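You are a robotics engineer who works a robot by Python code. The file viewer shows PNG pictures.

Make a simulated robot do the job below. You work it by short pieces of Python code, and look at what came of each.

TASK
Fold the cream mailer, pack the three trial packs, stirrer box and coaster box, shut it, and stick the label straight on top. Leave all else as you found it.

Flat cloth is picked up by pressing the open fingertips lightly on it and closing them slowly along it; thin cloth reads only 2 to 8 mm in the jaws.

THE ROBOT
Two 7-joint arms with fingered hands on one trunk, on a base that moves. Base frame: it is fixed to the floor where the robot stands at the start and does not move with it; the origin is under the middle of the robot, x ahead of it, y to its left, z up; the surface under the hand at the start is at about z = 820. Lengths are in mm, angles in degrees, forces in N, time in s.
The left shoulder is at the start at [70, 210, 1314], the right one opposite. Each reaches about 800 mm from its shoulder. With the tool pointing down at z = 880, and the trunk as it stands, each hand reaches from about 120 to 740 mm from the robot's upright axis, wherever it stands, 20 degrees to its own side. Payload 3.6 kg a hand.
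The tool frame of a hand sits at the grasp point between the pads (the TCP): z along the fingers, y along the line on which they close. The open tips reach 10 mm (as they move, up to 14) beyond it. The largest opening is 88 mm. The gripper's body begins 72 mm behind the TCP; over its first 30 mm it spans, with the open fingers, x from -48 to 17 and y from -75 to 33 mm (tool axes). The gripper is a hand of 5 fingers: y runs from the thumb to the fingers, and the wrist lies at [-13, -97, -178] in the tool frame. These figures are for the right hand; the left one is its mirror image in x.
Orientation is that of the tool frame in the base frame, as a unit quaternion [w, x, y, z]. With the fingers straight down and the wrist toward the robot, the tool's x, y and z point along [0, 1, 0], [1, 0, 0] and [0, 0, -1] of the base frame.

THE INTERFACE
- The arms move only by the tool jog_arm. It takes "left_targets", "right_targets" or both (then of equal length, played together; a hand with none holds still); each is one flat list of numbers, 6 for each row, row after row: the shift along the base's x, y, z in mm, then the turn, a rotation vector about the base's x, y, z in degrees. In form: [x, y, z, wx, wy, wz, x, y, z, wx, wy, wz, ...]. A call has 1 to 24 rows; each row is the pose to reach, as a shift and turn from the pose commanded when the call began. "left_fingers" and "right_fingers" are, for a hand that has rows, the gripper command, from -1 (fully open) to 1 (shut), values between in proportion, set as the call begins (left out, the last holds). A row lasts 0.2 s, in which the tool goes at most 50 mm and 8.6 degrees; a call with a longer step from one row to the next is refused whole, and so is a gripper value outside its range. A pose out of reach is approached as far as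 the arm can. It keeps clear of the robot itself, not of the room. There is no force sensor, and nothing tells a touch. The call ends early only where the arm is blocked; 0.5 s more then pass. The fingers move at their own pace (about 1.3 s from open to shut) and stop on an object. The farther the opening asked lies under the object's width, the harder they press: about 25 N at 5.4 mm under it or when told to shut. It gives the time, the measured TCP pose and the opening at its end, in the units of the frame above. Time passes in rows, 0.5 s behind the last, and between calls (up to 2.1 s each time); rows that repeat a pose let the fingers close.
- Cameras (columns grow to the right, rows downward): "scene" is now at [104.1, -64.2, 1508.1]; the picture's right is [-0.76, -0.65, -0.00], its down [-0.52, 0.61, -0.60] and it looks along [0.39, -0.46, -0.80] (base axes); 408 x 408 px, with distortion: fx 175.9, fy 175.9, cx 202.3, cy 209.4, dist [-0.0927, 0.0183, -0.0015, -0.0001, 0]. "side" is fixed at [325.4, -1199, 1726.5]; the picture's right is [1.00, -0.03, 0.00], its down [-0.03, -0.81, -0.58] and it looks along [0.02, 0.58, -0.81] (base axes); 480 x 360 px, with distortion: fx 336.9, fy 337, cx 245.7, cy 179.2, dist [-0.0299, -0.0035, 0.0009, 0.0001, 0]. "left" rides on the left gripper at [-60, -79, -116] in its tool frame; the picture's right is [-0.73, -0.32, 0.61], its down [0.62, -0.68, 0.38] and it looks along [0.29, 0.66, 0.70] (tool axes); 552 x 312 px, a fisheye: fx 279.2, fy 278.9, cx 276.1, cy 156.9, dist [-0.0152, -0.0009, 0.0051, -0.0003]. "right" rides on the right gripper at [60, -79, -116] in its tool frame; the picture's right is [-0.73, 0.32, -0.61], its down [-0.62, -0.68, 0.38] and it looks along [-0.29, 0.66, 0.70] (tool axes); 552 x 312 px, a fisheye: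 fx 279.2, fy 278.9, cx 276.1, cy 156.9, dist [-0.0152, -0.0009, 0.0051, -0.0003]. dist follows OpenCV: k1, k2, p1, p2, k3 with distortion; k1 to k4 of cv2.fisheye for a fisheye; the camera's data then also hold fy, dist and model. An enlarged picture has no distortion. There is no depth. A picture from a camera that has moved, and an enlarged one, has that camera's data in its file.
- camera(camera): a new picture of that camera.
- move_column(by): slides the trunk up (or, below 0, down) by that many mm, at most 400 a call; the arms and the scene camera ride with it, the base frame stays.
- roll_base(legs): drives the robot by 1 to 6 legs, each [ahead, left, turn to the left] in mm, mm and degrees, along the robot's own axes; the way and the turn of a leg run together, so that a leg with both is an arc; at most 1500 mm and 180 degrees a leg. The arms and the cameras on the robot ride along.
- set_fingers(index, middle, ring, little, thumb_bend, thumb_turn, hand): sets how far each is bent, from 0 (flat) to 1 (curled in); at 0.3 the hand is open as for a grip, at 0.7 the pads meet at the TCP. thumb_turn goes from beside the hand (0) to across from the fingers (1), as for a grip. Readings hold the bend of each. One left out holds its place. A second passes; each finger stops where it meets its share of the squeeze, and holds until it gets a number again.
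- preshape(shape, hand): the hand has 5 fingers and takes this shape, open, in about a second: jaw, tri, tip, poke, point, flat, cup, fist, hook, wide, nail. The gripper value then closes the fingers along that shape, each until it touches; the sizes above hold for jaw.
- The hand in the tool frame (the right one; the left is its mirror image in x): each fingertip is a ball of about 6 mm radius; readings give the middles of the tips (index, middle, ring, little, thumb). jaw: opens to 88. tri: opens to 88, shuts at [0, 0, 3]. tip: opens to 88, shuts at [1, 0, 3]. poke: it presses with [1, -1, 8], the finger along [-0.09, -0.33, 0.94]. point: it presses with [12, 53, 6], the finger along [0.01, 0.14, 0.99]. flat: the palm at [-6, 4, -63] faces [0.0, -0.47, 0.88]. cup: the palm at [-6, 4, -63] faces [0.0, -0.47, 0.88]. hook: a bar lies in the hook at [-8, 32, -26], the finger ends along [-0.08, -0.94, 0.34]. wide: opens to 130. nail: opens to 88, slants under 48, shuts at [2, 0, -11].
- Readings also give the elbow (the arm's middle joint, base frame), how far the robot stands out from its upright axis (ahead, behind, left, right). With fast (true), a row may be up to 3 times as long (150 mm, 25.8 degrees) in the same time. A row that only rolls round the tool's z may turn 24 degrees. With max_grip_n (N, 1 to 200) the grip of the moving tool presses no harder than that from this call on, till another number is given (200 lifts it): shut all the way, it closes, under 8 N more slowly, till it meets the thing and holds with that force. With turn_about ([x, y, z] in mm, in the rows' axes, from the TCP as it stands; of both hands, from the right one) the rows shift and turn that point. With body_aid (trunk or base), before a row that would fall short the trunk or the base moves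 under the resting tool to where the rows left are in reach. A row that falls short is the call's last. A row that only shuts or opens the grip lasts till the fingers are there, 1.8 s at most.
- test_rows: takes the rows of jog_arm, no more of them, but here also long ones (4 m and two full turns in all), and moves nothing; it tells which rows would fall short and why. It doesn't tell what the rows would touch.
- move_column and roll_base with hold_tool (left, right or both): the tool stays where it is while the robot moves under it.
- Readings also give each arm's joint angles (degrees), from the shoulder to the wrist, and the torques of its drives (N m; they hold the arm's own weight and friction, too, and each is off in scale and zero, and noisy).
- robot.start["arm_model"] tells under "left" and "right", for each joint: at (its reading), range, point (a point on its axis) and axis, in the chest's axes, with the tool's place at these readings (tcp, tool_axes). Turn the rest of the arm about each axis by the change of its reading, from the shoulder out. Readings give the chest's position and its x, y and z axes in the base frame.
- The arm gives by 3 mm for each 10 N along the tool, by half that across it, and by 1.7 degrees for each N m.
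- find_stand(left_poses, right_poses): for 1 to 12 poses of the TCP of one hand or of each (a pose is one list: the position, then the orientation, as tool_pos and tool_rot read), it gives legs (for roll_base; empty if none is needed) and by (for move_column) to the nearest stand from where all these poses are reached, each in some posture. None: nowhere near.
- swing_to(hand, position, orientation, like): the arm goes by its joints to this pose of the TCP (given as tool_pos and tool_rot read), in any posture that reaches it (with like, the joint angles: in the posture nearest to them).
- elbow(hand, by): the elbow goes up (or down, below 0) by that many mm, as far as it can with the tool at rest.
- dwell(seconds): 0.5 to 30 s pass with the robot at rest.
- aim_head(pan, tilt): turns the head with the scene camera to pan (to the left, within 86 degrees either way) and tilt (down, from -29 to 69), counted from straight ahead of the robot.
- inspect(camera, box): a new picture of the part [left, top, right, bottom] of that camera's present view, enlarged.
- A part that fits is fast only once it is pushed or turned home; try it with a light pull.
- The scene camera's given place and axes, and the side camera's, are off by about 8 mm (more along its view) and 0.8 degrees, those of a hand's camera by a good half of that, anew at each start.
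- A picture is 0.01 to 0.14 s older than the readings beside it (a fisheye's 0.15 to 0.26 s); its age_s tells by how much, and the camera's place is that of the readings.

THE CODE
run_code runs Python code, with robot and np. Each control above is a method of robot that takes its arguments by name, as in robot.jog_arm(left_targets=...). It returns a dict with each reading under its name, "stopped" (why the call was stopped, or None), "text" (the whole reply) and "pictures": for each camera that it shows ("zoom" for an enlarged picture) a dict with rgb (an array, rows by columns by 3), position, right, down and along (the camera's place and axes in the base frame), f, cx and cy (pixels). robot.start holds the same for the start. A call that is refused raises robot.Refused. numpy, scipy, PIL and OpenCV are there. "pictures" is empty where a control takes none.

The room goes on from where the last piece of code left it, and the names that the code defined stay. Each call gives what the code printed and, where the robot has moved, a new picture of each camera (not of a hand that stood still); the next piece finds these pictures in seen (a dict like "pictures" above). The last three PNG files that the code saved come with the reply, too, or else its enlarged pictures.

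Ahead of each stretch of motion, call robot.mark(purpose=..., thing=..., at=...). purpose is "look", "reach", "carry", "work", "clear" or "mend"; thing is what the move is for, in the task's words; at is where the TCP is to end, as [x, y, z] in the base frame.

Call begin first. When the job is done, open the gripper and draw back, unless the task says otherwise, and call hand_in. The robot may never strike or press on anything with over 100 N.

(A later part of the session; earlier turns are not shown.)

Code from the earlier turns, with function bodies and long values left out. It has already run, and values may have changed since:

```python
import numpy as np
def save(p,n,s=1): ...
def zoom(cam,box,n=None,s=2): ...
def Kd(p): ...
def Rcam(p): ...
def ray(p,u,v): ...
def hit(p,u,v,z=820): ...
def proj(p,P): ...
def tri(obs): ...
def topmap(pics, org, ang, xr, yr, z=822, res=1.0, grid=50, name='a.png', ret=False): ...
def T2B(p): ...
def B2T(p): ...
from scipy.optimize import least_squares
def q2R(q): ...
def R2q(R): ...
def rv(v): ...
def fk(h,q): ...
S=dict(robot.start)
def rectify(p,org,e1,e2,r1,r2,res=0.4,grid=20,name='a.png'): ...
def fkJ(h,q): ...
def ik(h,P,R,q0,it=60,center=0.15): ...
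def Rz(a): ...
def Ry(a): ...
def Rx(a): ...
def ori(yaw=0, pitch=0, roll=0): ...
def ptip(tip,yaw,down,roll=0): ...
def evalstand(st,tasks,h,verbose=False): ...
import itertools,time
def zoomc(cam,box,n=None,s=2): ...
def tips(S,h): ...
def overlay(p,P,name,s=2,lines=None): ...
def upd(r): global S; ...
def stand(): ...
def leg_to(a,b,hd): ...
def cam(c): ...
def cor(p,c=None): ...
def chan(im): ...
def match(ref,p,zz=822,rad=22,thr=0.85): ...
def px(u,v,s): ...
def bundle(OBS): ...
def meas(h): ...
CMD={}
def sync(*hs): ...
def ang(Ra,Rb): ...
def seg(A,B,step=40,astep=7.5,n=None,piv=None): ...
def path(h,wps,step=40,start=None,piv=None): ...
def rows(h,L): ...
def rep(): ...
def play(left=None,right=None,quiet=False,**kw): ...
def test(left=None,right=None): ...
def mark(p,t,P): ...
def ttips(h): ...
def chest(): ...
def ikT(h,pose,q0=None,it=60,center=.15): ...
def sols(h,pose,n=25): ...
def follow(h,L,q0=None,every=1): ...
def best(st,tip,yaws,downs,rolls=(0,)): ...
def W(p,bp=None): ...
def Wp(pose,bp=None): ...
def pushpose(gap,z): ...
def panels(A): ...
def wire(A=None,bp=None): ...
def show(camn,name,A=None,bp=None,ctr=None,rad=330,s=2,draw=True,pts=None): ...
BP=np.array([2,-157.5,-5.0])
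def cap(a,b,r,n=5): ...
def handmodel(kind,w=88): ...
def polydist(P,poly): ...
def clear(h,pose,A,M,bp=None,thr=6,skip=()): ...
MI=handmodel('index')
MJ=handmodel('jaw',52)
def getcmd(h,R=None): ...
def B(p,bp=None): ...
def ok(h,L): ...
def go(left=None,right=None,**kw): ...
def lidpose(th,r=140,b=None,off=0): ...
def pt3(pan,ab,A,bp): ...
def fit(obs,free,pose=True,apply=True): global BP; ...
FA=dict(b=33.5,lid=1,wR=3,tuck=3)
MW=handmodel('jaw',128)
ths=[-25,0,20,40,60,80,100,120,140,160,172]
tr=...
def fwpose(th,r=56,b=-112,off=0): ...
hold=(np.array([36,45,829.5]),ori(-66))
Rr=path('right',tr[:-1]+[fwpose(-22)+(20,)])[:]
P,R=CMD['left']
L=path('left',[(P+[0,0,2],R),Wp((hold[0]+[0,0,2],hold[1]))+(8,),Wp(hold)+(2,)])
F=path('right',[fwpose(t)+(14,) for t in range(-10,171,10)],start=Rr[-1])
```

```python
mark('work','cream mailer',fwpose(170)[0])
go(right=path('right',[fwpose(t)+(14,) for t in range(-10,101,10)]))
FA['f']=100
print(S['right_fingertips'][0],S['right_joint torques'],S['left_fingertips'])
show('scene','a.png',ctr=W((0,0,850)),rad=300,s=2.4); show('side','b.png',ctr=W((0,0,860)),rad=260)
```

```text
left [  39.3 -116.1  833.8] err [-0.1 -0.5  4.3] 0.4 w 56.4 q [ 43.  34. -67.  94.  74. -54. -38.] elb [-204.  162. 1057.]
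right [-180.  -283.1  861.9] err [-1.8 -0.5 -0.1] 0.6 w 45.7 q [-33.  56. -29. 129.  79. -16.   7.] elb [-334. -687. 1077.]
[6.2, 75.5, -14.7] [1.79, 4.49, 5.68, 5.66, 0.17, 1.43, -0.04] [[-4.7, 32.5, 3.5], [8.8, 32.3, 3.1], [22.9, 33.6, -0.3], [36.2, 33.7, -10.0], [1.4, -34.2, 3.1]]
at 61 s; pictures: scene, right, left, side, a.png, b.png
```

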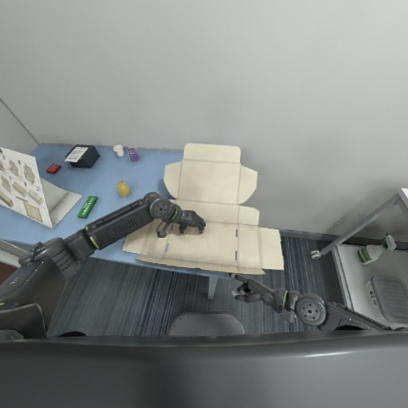

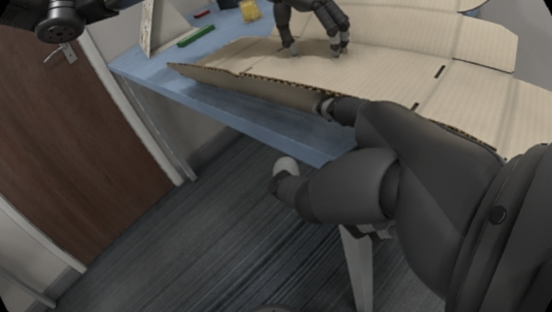

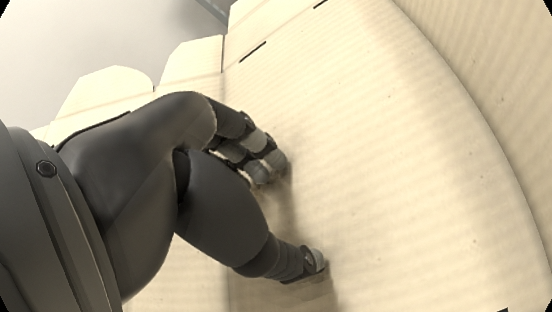

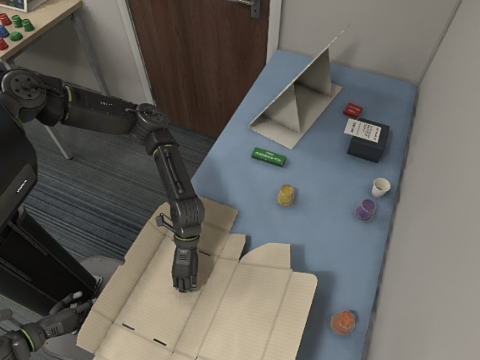

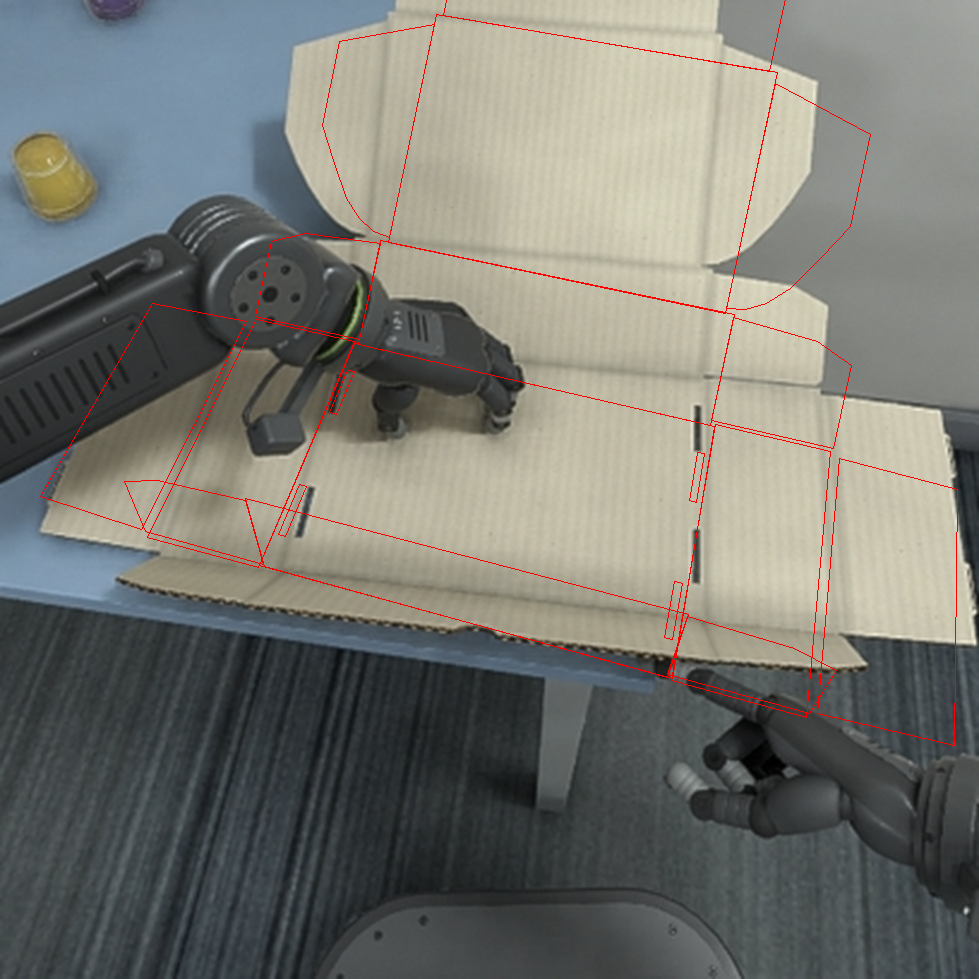

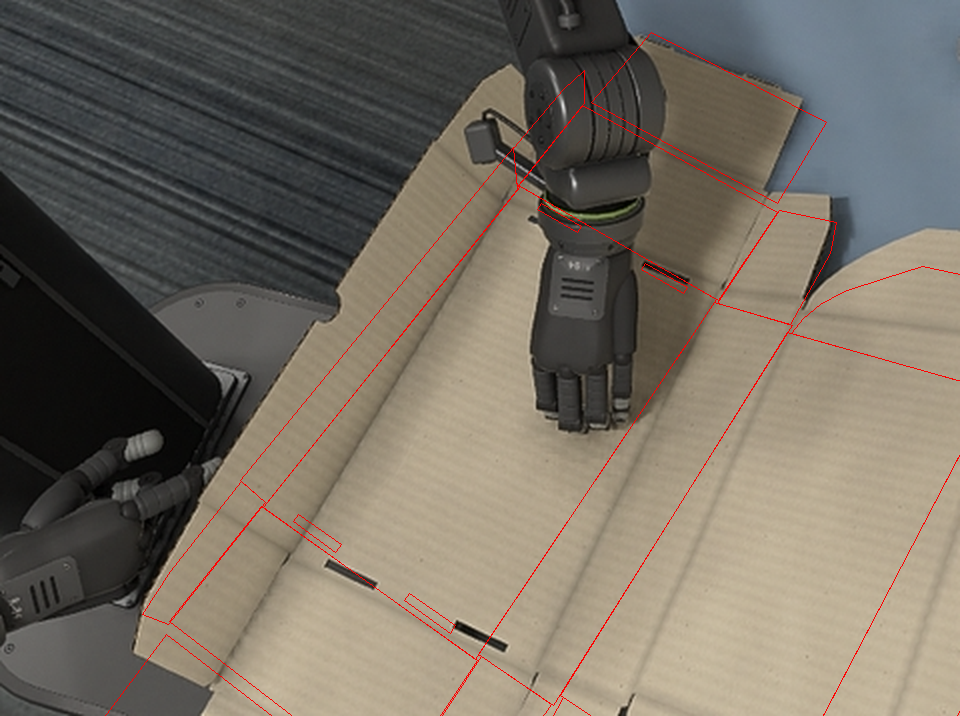

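```python
def W(p,bp=None):
    bp=BP if bp is None else bp
    p=np.array(p,float)
    if len(bp)>3: p=(p-[0,0,821.7])@(Ry(bp[4])@Rx(bp[5])).T+[0,0,821.7+bp[3]]
    return p@Rz(bp[2]).T+[bp[0],bp[1],0]
def fit(obs,free,pose=True,apply=True,tilt=False):
    global BP
    n=6 if tilt else 3
    def un(x):
        A=dict(FA); A.update(zip(free,x[n:])); return A,(x[:n] if pose else BP)
    def f(x):
        A,bp=un(x); panels(A); T=panels.T; r=[]
        for p,s,L in obs:
            P=np.array([T2B(W(T[pan][0]@np.array([a,b,821.7+(1.3 if pan=='base' else 0)])+T[pan][1],bp)) for pan,a,b,u,v in L])
            uv=np.array([px(u,v,s) for _,_,_,u,v in L]); r.append(((proj(p,P)-uv)*np.linalg.norm(P-p['position'],axis=1)[:,None]/p['f']).ravel())
        r.append((x-x0)*0.02); return np.concatenate(r)
    x0=np.r_[BP[:3],np.zeros(n-3),[FA.get(k,0) for k in free]].astype(float); so=least_squares(f,x0,loss='soft_l1'); A,bp=un(so.x)
    print('BP',np.round(bp,1),{k:round(float(A[k]),1) for k in free},'res',so.fun[:-len(x0)].round(0))
    if apply: FA.update({k:round(float(v),1) for k,v in A.items()}); BP=np.array(bp[:3])
    return A,bp
pa=show('scene','a.png',ctr=W((0,0,850)),rad=300,s=2.4); pb=show('side','b.png',ctr=W((0,0,860)),rad=260)
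FA['f']=50
A,bp=fit([(pa,2.4,[('base',46,-126.5,697,428),('base',-46,-126.5,697,556),('base',-46,126.5,305,512),('fL',-147,212,118,579),('fR',-147,-212,867,665),('wR',303,-192,817,81),('wL',303,192,294,47),('bR',147,-212,827,307),('iR',81,-293.5,941,410),('iR',-81,-293.5,976,644),('iL',-81,293.5,41,531)]),
(pb,2,[('base',46,126.5,665,273),('base',-46,-126.5,350,574),('base',46,-126.5,480,636),('fR',-147,-212,133,651),('bL',147,212,830,197),('wL',239,192,930,229),('iL',81,293.5,801,99)])],['f','b','fR','sL','sR'],tilt=True)
overlay(pa,None,'a.png',2.4,wire(A,bp)); overlay(pb,None,'b.png',2,wire(A,bp))
print(B(ttips('right')[0]).round(1))
```

```text
BP [ 1.540e+01 -1.605e+02  1.400e+00  1.900e+00  8.000e-01 -1.000e-01] {'f': 57.2, 'b': 32.6, 'fR': 1.5, 'sL': 1.7, 'sR': -0.3} res [ 1. -0. -0. -0.  1. -0. -1. -0.  0.  0.  1.  2. -0.  0.  0. -2. -0. -1.
  0.  1. -1.  1. -0.  0.  0. -0. -0. -0. -0.  0.  1.  0. -1.  0.  1. -0.]
[-125.6  -93.8  871.1]
at 61 s; pictures: a.png, b.png
```

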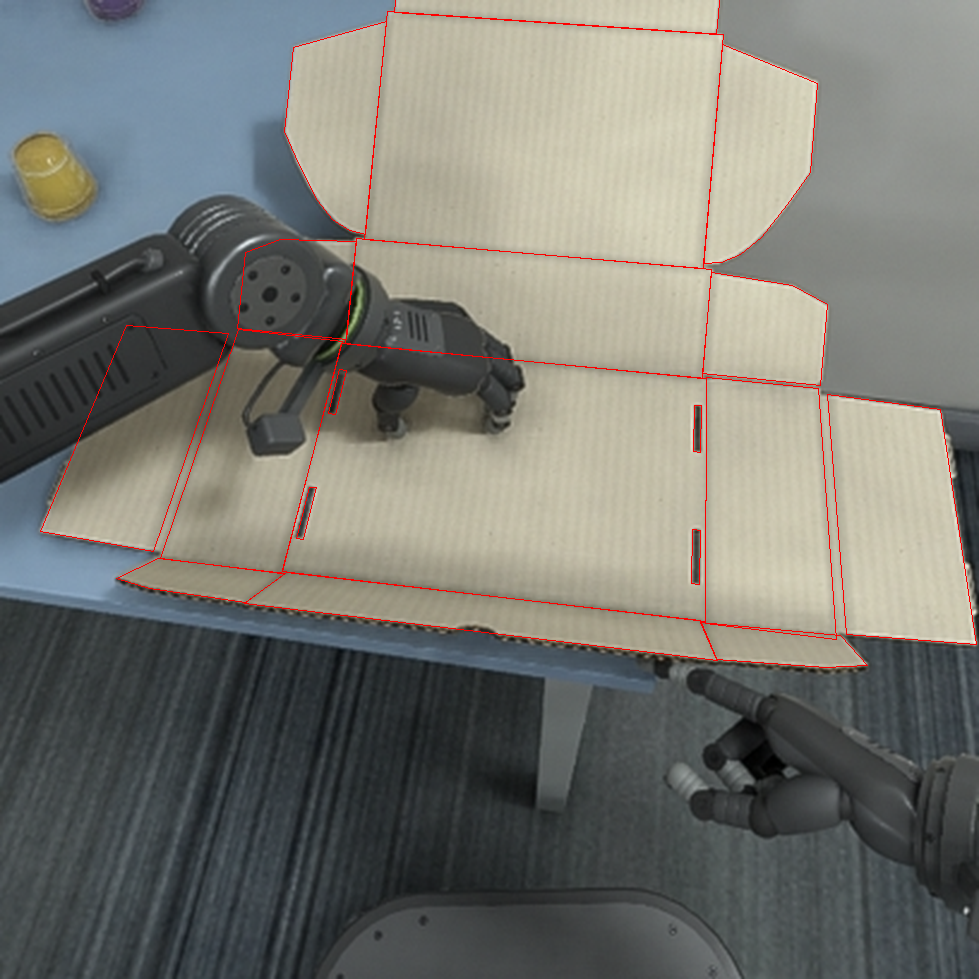

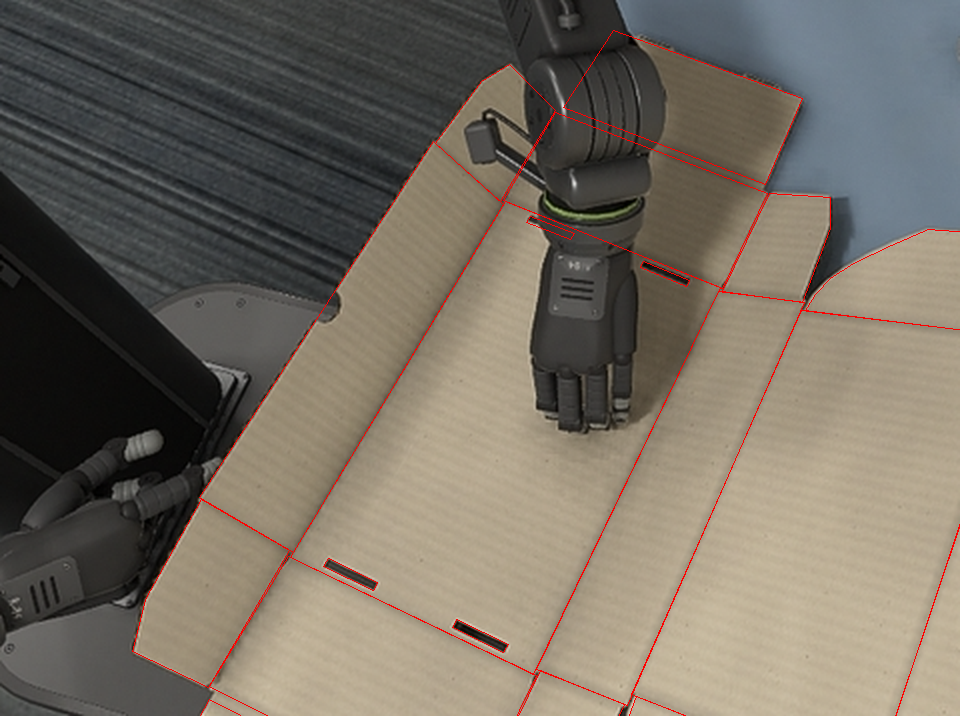

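```python
def fwpose(th,r=64,b=-95,off=0):
    t=np.radians(th); o=7.4+off; tip=(-86.5-r*np.cos(t)-o*np.sin(t),b,821.7+r*np.sin(t)-o*np.cos(t))
    return Wp(ptip(tip,np.interp(th,[0,60,120,170],[54,56,62,70]),np.interp(th,[0,80,130,170],[6,16,34,50]),np.interp(th,[0,80,170],[35,62,85])))
def Wp(pose,bp=None):
    bp=BP if bp is None else bp
    return W(pose[0],bp),Rz(bp[2])@pose[1]
hold=(np.array([22,-45,827.]),ori(-74))
for th in ths[2:]: print(th,clear('right',fwpose(th),dict(FA,f=max(0,th)),MI),clear('left',Wp(hold),dict(FA,f=max(0,th)),MJ,skip=('ftips','ttip')))
mark('mend','cream mailer',Wp(hold)[0])
go(right=path('right',[fwpose(t)+(14,) for t in (50,35,20,12)]))
P,R=CMD['left']
go(left=path('left',[(P+[0,0,2.5],R),Wp((hold[0]+[0,0,5],hold[1]))+(14,),Wp(hold)+(2,)]))
print(S['left_fingertips'],S['left_joint torques'],B(ttips('left')).round(1),S['right_fingertips'][0])
FA['f']=20
pa=show('scene','a.png',ctr=W((0,0,850)),rad=300,s=2.4); pb=show('side','b.png',ctr=W((0,0,860)),rad=260)
```

```text
20 ['tip-f 0', 'index-f -1'] []
40 ['tip-f -0', 'index-f 1'] []
60 ['tip-f -0', 'index-f 3'] []
80 ['tip-f 0', 'index-f 4'] []
100 ['tip-f -0', 'index-f 5'] []
120 ['tip-f 0', 'index-f 6'] []
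140 ['tip-f -0'] []
160 ['tip-f 0'] []
172 ['tip-f 0'] []
left [  37.9 -115.2  832.2] err [-1.6  0.4  2.7] 0.3 w 56.1 q [ 42.  35. -67.  94.  74. -54. -38.] elb [-205.  164. 1052.]
right [-195.4 -289.6  777.3] err [-0.5 -0.5 -0.3] 0.1 w 52.1 q [-44.  28. -14. 110. 112. -31. -74.] elb [-443. -600. 1029.]
left [  36.6 -205.   831.8] err [-1.9 -0.   4.8] 0.5 w 54.0 q [ 43.  23. -70.  91.  63. -54. -26.] elb [-178.  109. 1036.]
right [-195.9 -289.7  776.9] err [-1.1 -0.5 -0.7] 0.1 w 52.6 q [-44.  28. -14. 110. 112. -31. -74.] elb [-443. -600. 1029.]
[[-4.5, 32.0, 4.0], [8.8, 32.3, 3.1], [22.9, 33.6, -0.3], [36.2, 33.7, -10.0], [-0.4, -34.1, 3.2]] [7.2, 1.09, 0.18, -0.4, -0.02, -0.62, -0.09] [[ 24.4 -77.1 828. ]
 [ 37.3 -73.8 828.9]
 [ 51.2 -71.2 832.3]
 [ 64.  -67.7 842. ]
 [ 10.5 -12.3 828.4]] [10.8, 81.8, -22.2]
at 66 s; pictures: scene, right, left, side, a.png, b.png
```

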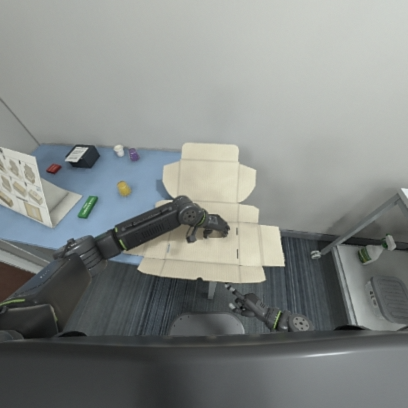

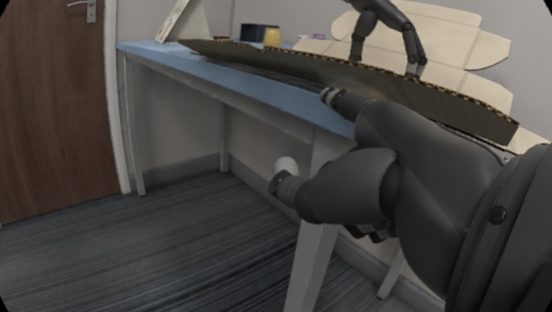

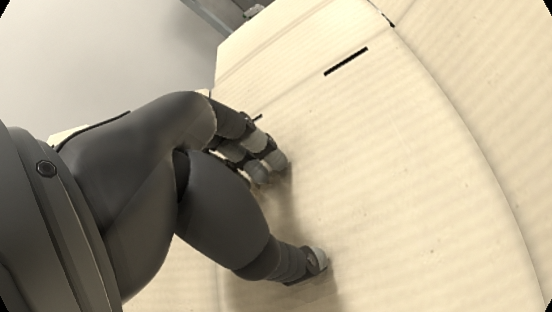

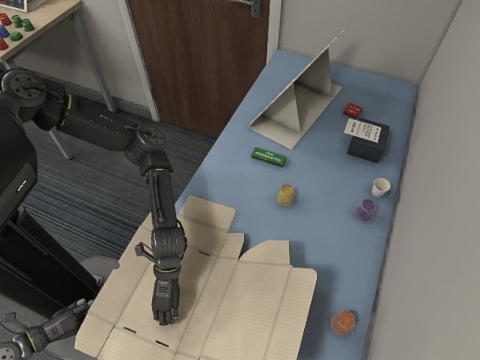

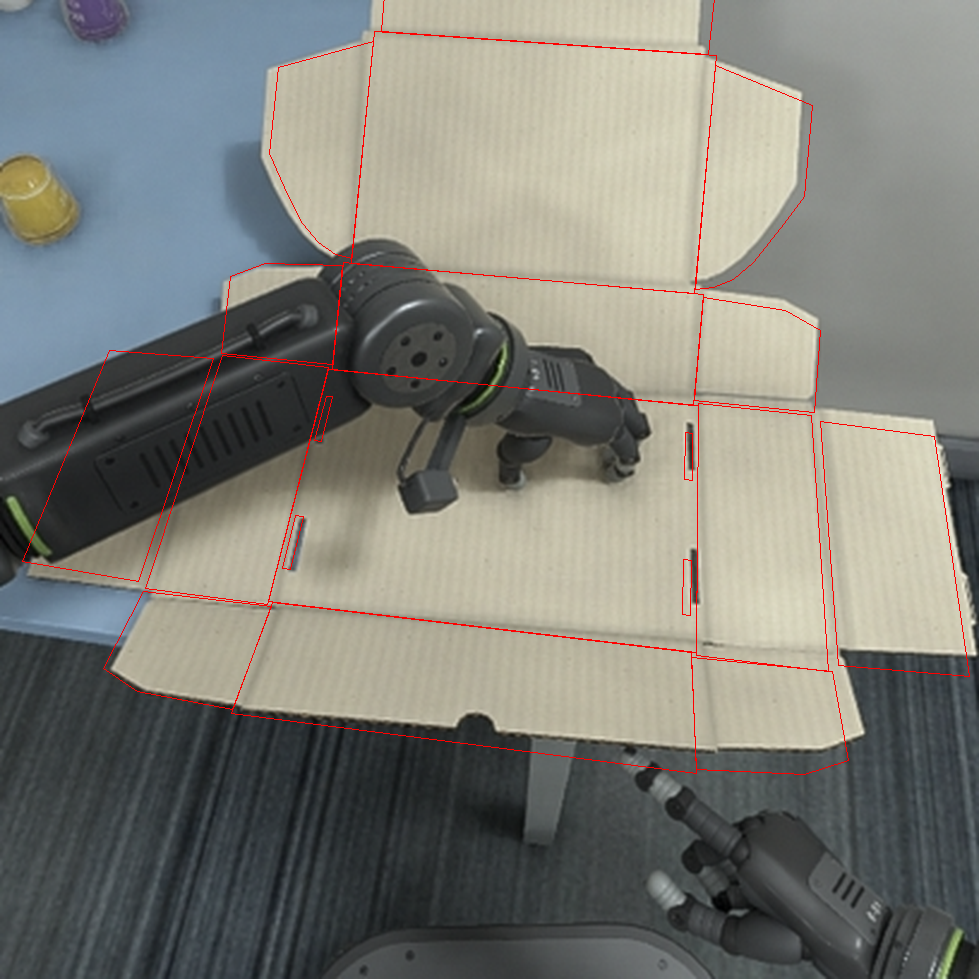

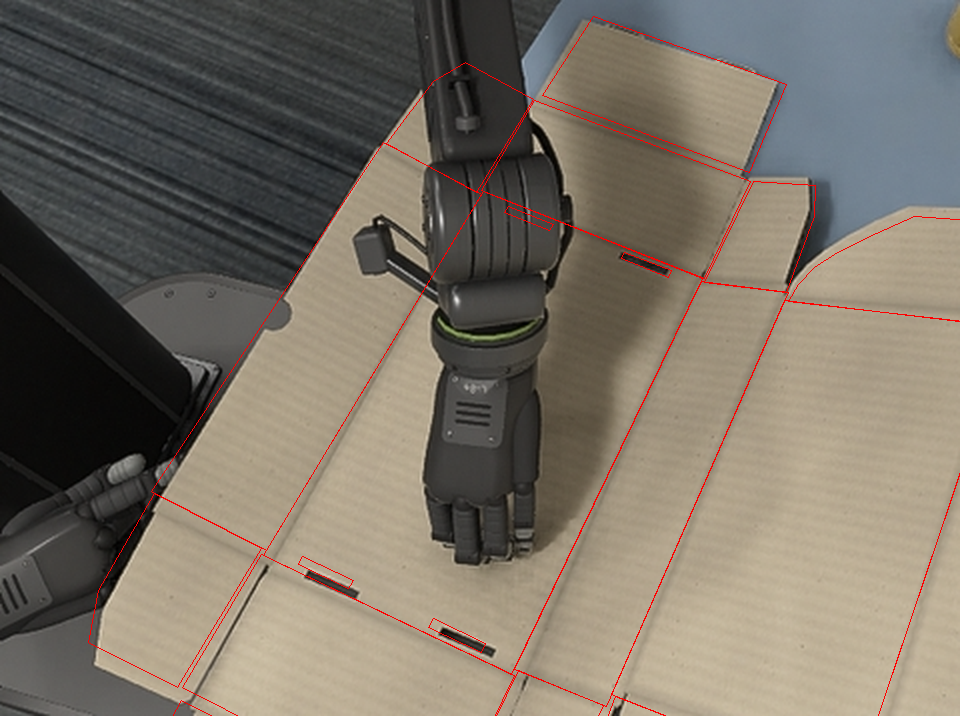

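```python
A,bp=fit([(pa,2.4,[('base',46,-126.5,691,446),('base',-46,-126.5,695,576),('base',-46,126.5,296,544),('fL',-147,212,111,668),('fR',-147,-212,863,734),('wR',303,-192,801,93),('wL',303,192,268,70),('iR',81,-293.5,934,421),('iR',-81,-293.5,975,655),('f',-164.5,-129.5,716,750)]),
(pb,2,[('base',46,126.5,643,263),('base',-46,-126.5,331,584),('base',46,-126.5,467,642),('fR',-147,-212,95,663),('bL',147,212,808,179),('iL',81,293.5,777,81)])],['f','b'])
print(clear('right',meas('right'),FA,MI,thr=15))
mark('work','cream mailer',fwpose(172)[0])
go(right=path('right',[fwpose(t)+(14,) for t in range(25,116,10)]))
FA['f']=105
print(S['right_fingertips'][0],S['right_joint torques'],S['left_fingertips'],B(ttips('right')[0]))
pa=show('scene','a.png',ctr=W((0,0,850)),rad=300,s=2.4); pb=show('side','b.png',ctr=W((0,0,860)),rad=260)
```

```text
BP [  18.2 -162.9    3.4] {'f': 27.1, 'b': 33.0} res [-0.  0. -1. -0.  2.  0.  0.  1.  0. -0.  1.  1. -1. -0. -2. -1.  0.  0.
 -1. -0.  0.  1.  0. -0. -0. -1. -1.  0.  1.  1.  0.  0.]
[]
left [  36.5 -205.   831.7] err [-2.  -0.1  4.7] 0.5 w 55.1 q [ 43.  23. -70.  91.  63. -54. -26.] elb [-179.  107. 1034.]
right [-122.9 -291.3  883.5] err [-0.9  0.3  2.4] 0.4 w 44.0 q [-11.  63. -37. 127.  85. -26.  24.] elb [-260. -697. 1090.]
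[7.5, 73.9, -12.4] [4.26, 8.64, 6.93, 1.9, 0.02, 1.05, 0.12] [[-4.6, 32.6, 3.4], [9.5, 34.2, 3.7], [22.9, 33.6, -0.3], [36.2, 33.7, -10.0], [1.4, -34.8, 2.5]] [-78.36939315 -92.50112174 880.53783829]
at 69 s; pictures: scene, right, side, a.png, b.png
```

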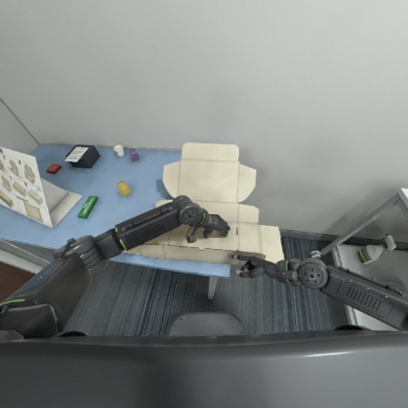

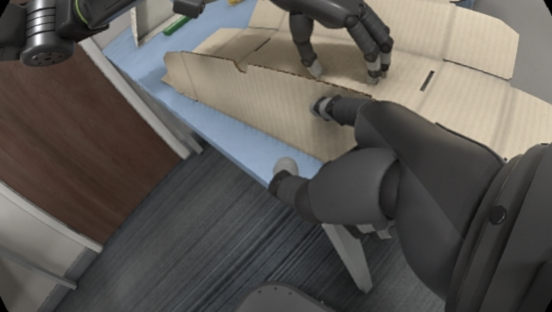

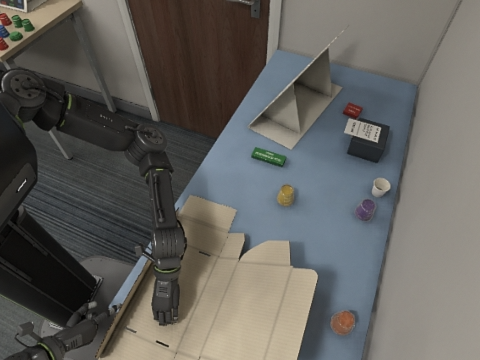

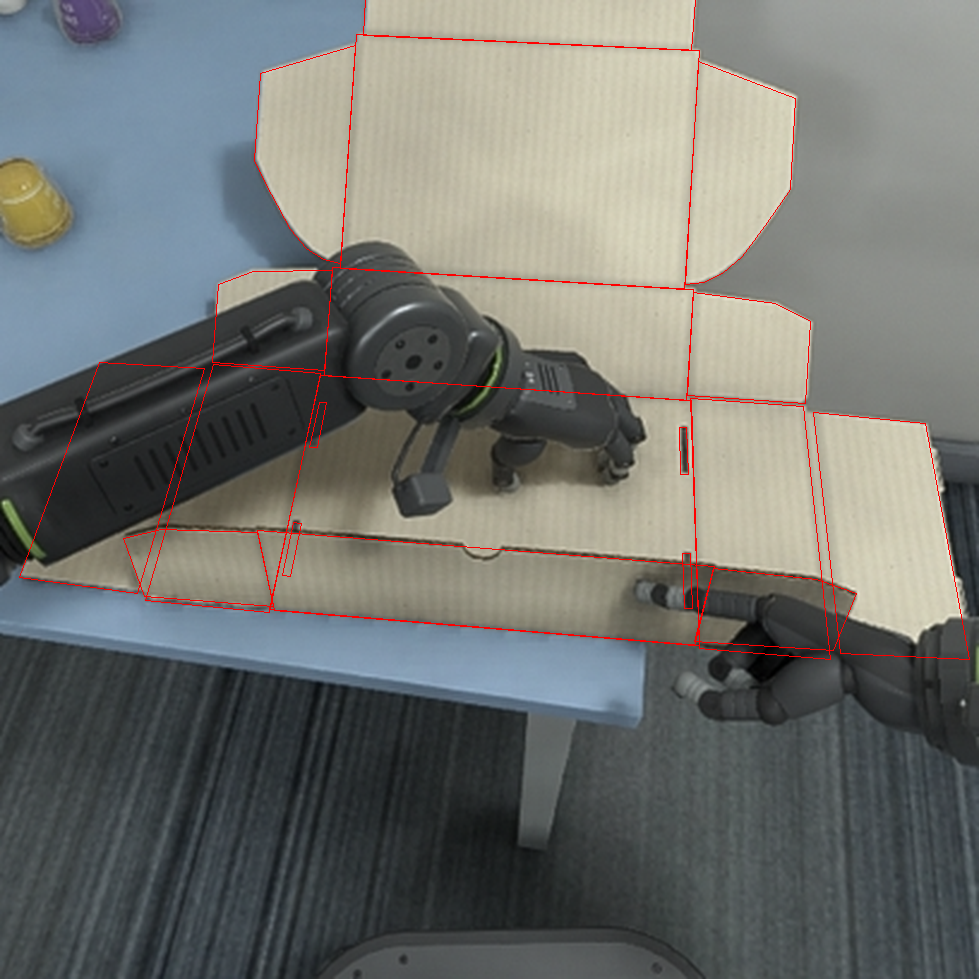

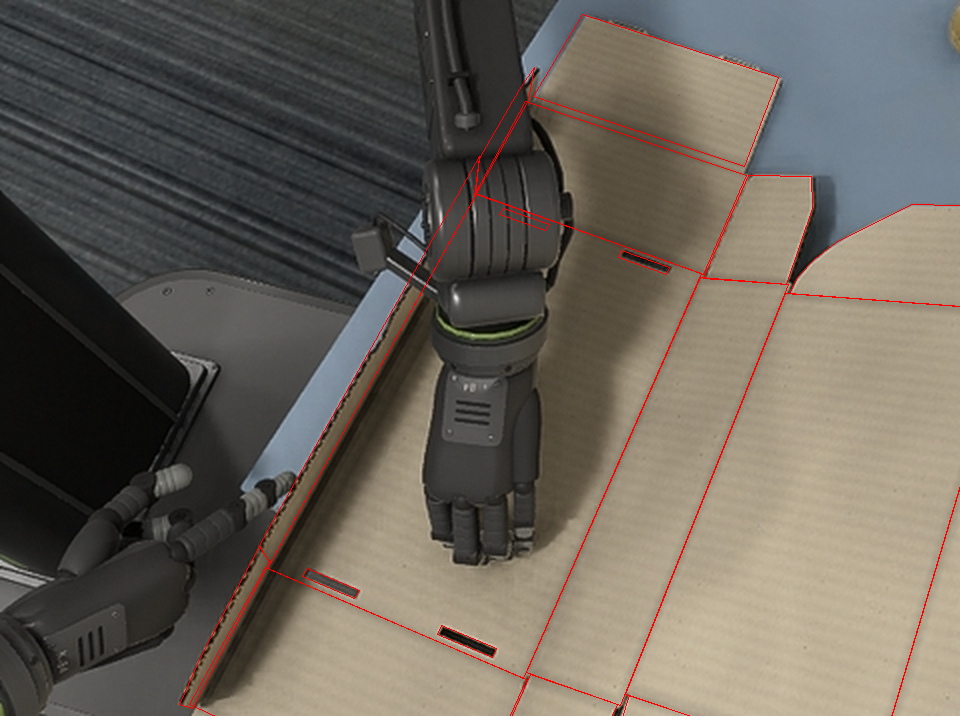

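```python
go(right=path('right',[fwpose(t,r=63)+(12,) for t in (125,135,145,155,165,174,181)]))
FA['f']=172
print(S['right_fingertips'][0],S['right_joint torques'],S['left_fingertips'],B(ttips('right')[0]))
pa=show('scene','a.png',ctr=W((0,0,850)),rad=260,s=2.4); pb=show('side','b.png',ctr=W((0,-50,860)),rad=200); show('left','c.png',draw=False)
```

```text
left [  33.9 -205.9  833.5] err [-4.6 -1.   6.5] 0.6 w 57.1 q [ 43.  22. -70.  91.  63. -54. -26.] elb [-179.  107. 1034.]
right [ -77.8 -283.5  867.6] err [-2.7  0.7  9.1] 2.4 w 21.8 q [  8.  54. -42. 118.  75. -54.  50.] elb [-208. -656. 1052.]
[20.1, 50.6, 0.4] [2.83, 8.87, 2.59, -5.88, -2.17, -0.55, 0.57] [[-4.6, 32.6, 3.4], [9.0, 33.9, 4.6], [22.9, 33.6, -0.3], [36.2, 33.7, -10.0], [-0.5, -32.3, 3.2]] [-60.95923434 -83.2100708  853.06665345]
at 71 s; pictures: scene, right, side, a.png, b.png, c.png
```

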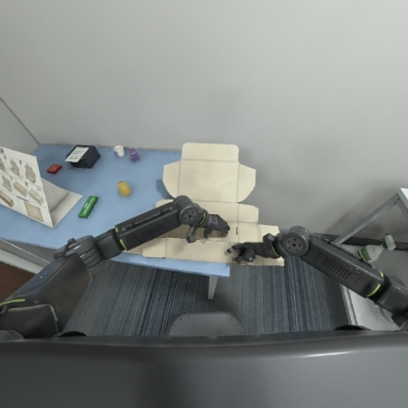

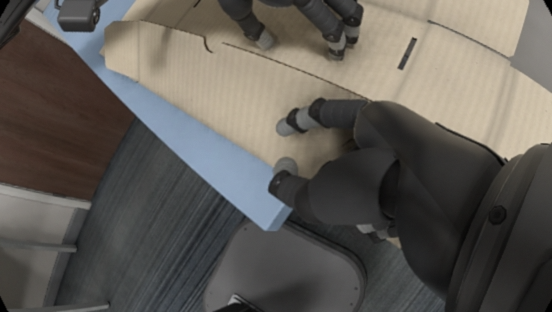

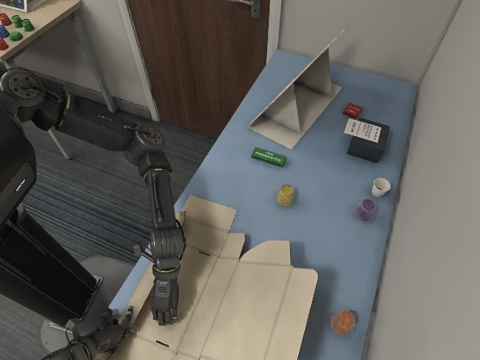

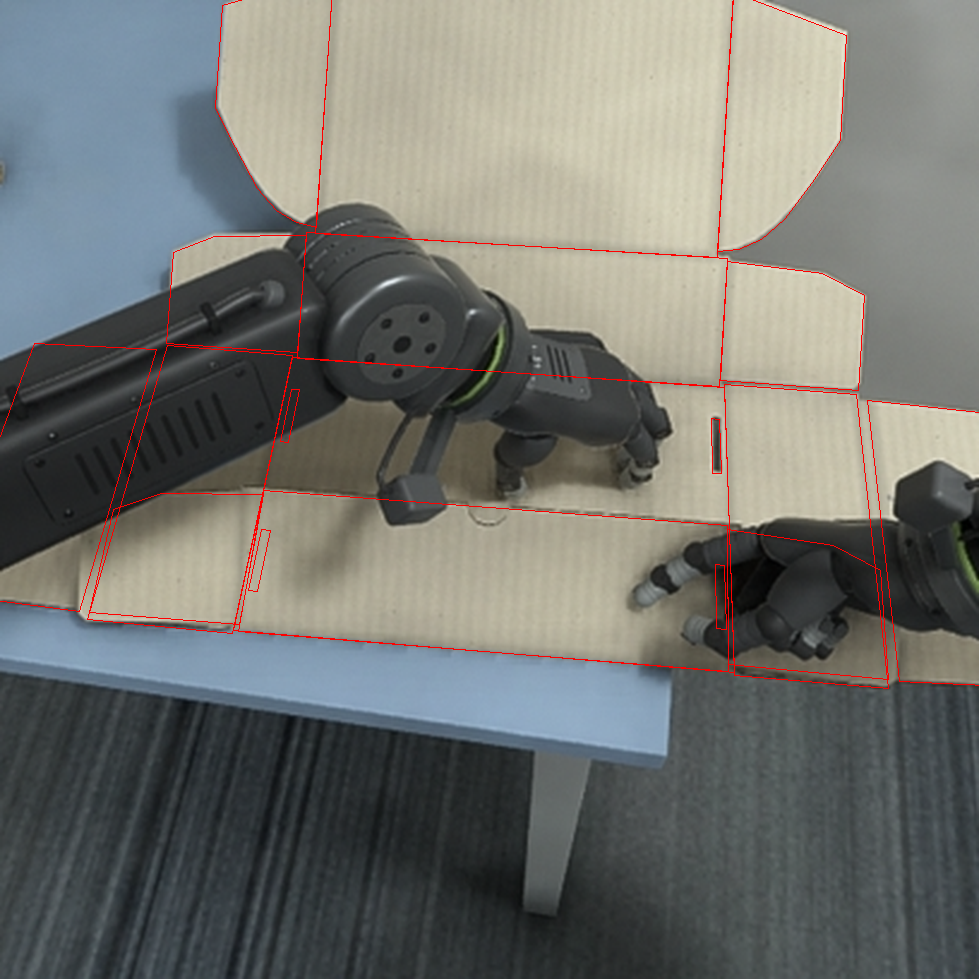

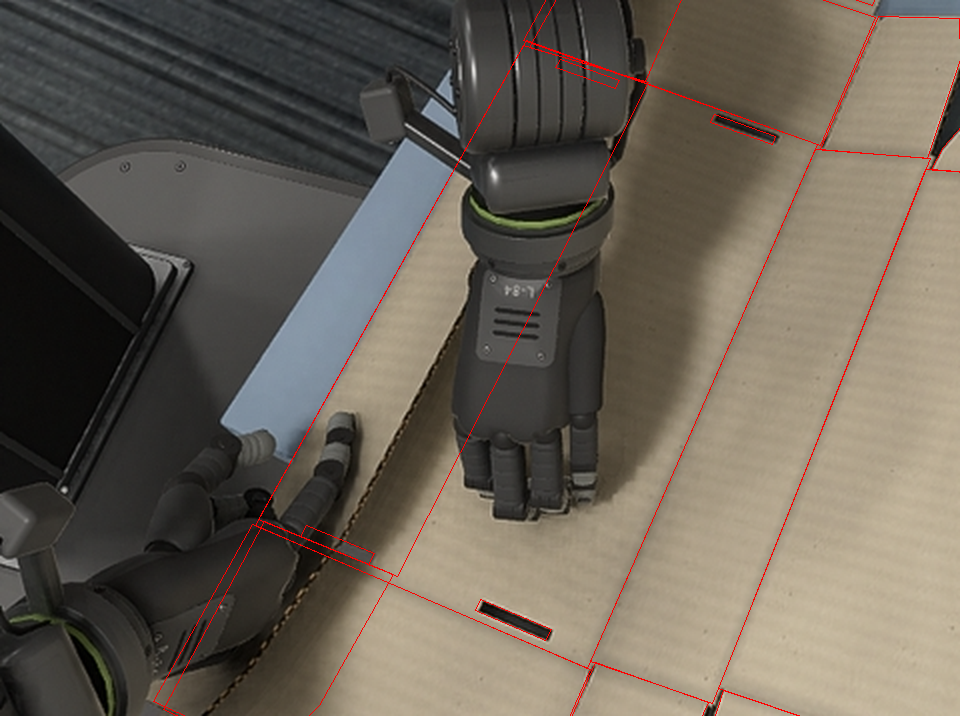

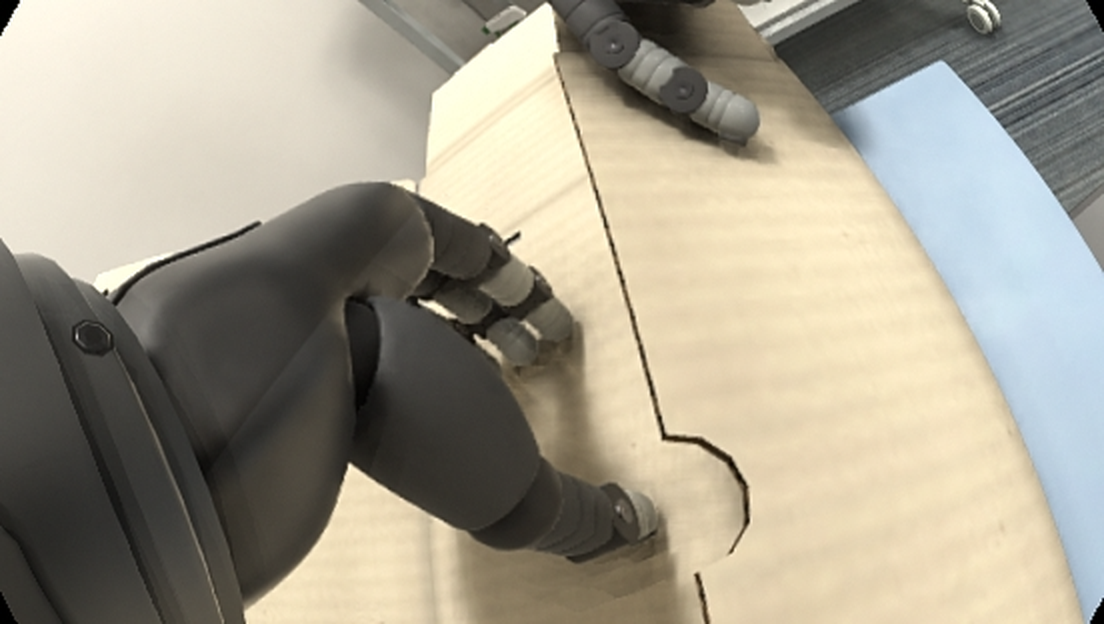

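```python
pa0,pb0=pa,pb
mark('clear','cream mailer',fwpose(45)[0])
go(right=path('right',[fwpose(t,r=63)+(20,) for t in (165,148,130,112,95,78,62,48)]))
FA['f']=65
print(S['right_fingertips'][0],S['left_fingertips'],B(ttips('right')[0]))
pa=show('scene','a.png',ctr=W((0,0,850)),rad=300,s=2.4); pb=show('side','b.png',ctr=W((0,0,860)),rad=260)
for f in (130,135,140,145):
    print(f,((proj(pb0,T2B([pt3('f',(-164.5,-129.5),dict(FA,f=f),BP),pt3('f',(-164.5,-30),dict(FA,f=f),BP)]))+.5)*2).round().tolist())
```

```text
left [  35.1 -207.4  832.1] err [-3.4 -2.4  5.1] 0.6 w 53.7 q [ 43.  23. -70.  92.  63. -54. -26.] elb [-178.  107. 1035.]
right [-181.  -296.7  826.9] err [ 0.  -1.6  0.4] 0.2 w 52.5 q [-40.  45. -20. 119. 112. -24. -48.] elb [-382. -659. 1056.]
[9.1, 81.9, -21.7] [[-4.6, 32.6, 3.4], [8.7, 33.1, 3.3], [22.9, 33.6, -0.3], [36.2, 33.7, -10.0], [-1.0, -34.8, 2.4]] [-133.98212955  -97.39795164  863.82366799]
130 [[315.0, 530.0], [431.0, 316.0]]
135 [[328.0, 537.0], [443.0, 323.0]]
140 [[341.0, 544.0], [454.0, 330.0]]
145 [[352.0, 550.0], [464.0, 337.0]]
at 75 s; pictures: scene, right, side, a.png, b.png
```

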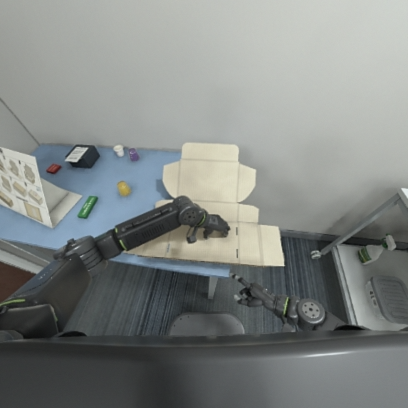

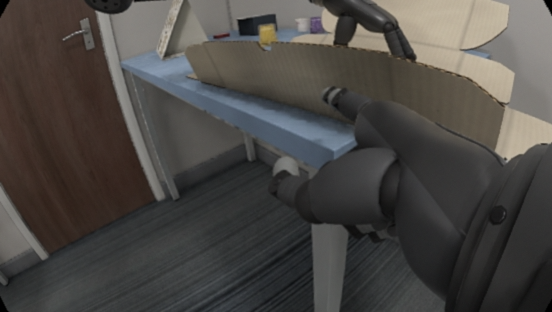

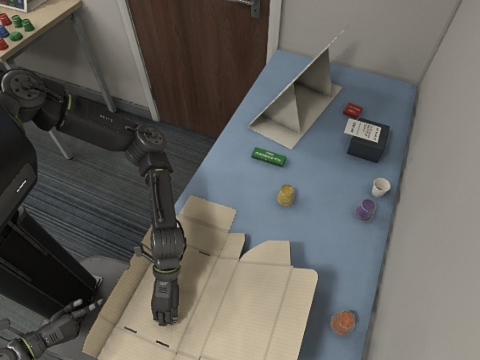

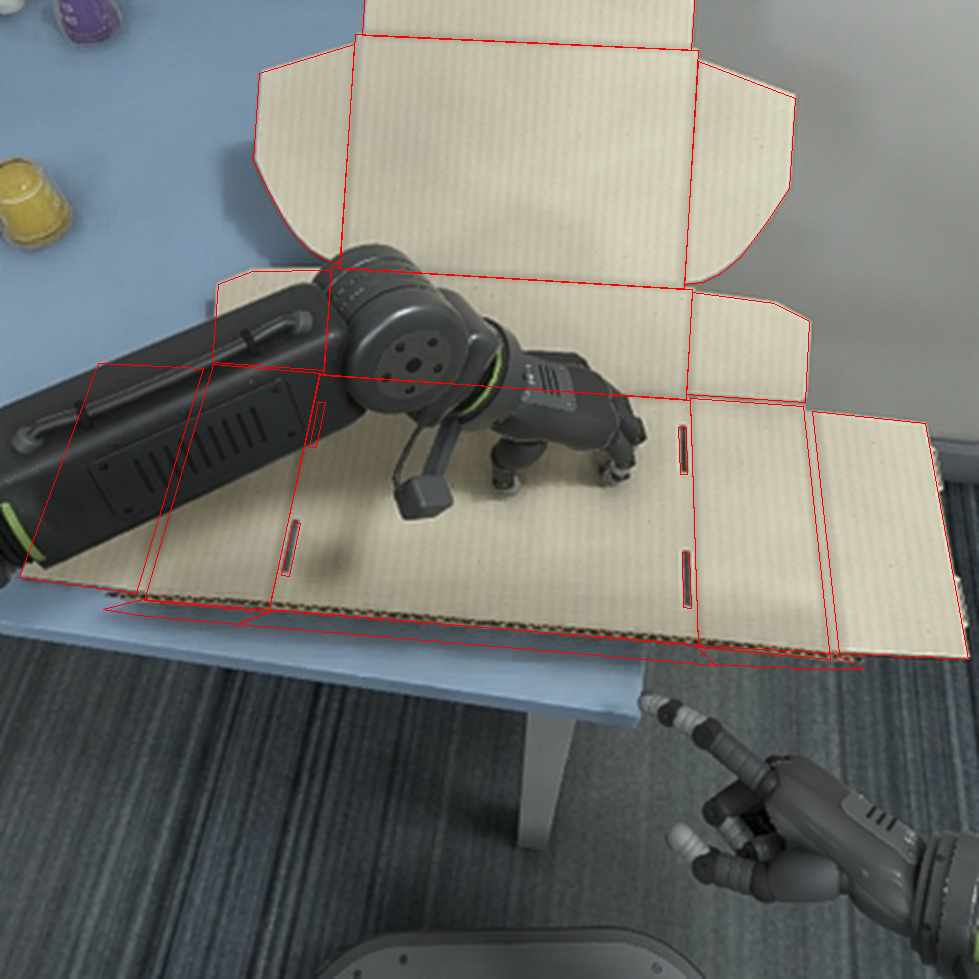

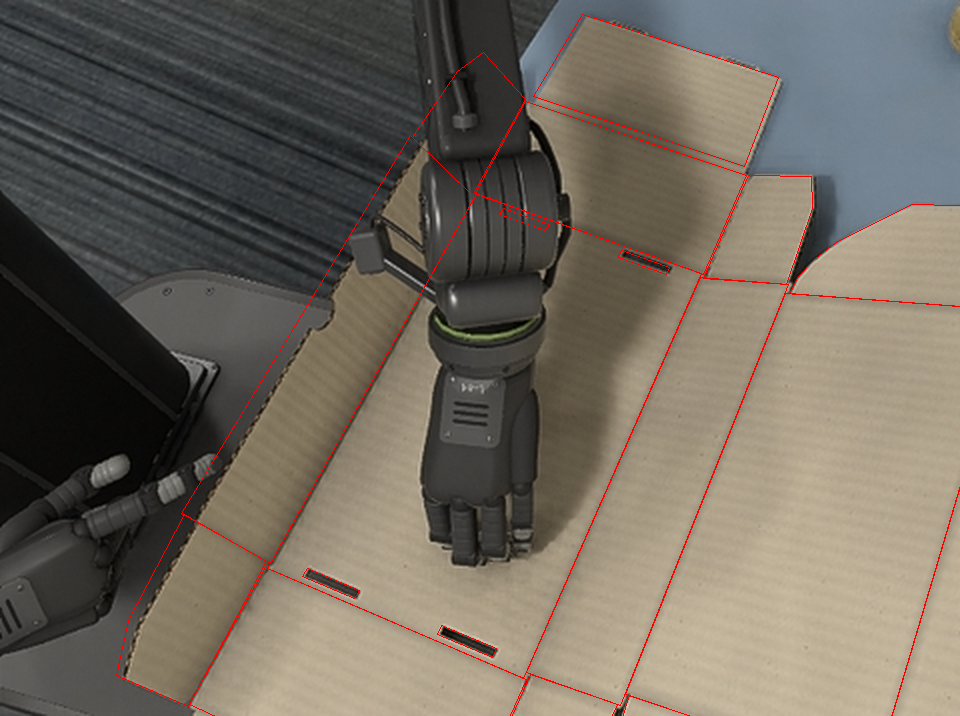

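```python
FA['f']=71; FA['fR']=0; FA['sL']=0; FA['sR']=0
def mind(h,pose,A,M,bp=None,skip=('tip','index'),arm=None,skipP=()):
    Pn=[W(v,bp) for k,v in panels(A).items() if not k.startswith('slot') and k not in skipP]
    m=np.vstack([v for k,v in M.items() if k not in skip]); c=(m[:,:3]*([1,1,1] if h=='right' else [-1,1,1]))@pose[1].T+pose[0]; r=m[:,3]
    if arm is not None: c=np.vstack([c,np.linspace(arm[3],arm[5],8)]); r=np.r_[r,np.full(8,48.)]
    d=min((polydist(c,p)-r-1.4).min() for p in Pn)
    q=np.maximum(np.maximum(np.array([-106,-269,760])-c,c-np.array([530,1000,820])),0)
    return min(d,(np.linalg.norm(q,axis=1)-r).min())
def search(h,mk,A,grid,M,q0,top=4,**kw):
    out=[]
    for g in itertools.product(*grid):
        p=mk(*g); d=mind(h,p,A,M,**kw)
        if d<-3: continue
        q,e,mg,pts=ikT(h,p,q0,35)
        if e>2: continue
        d=mind(h,p,A,M,arm=pts,**kw); out.append((round(min(d,mg),1),g,round(d),round(mg)))
    return sorted(out,key=lambda o:-o[0])[:top]
def lidtip(th,r,b,o=7.4):
    t=np.radians(th); return (86.5+r*np.cos(t)+o*np.sin(t),b,821.7+r*np.sin(t)-o*np.cos(t))
for th,b in ((33,-100),(60,-90),(90,-30),(115,10),(140,10)):
    print(th,search('right',lambda y,d,r:Wp(ptip(lidtip(th,130,b),y,d,r)),dict(FA,b=th),[(80,95,110,120),(0,15,30,45),(-60,-30,0)],MI,[30,45,-40,80,105,-60,-75]))
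```

```text
33 []
60 [(2.4, (95, 0, -60), 4, 2), (np.float64(-0.7), (110, 30, -30), -1, 1)]
90 [(np.float64(17.1), (110, 45, -60), 17, 19), (16.3, (110, 30, -60), 22, 16), (15.1, (110, 45, -30), 18, 15), (13.7, (120, 45, -60), 26, 14)]
115 [(25.2, (95, 45, -60), 27, 25), (23.1, (110, 30, -60), 37, 23), (22.6, (110, 45, -60), 40, 23), (19.7, (110, 30, -30), 31, 20)]
140 [(np.float64(28.0), (95, 30, -60), 28, 35), (27.4, (110, 30, -60), 35, 27), (26.1, (95, 45, -60), 39, 26), (25.1, (110, 45, -60), 45, 25)]
at 75 s; pictures: none, as the robot has not moved
```

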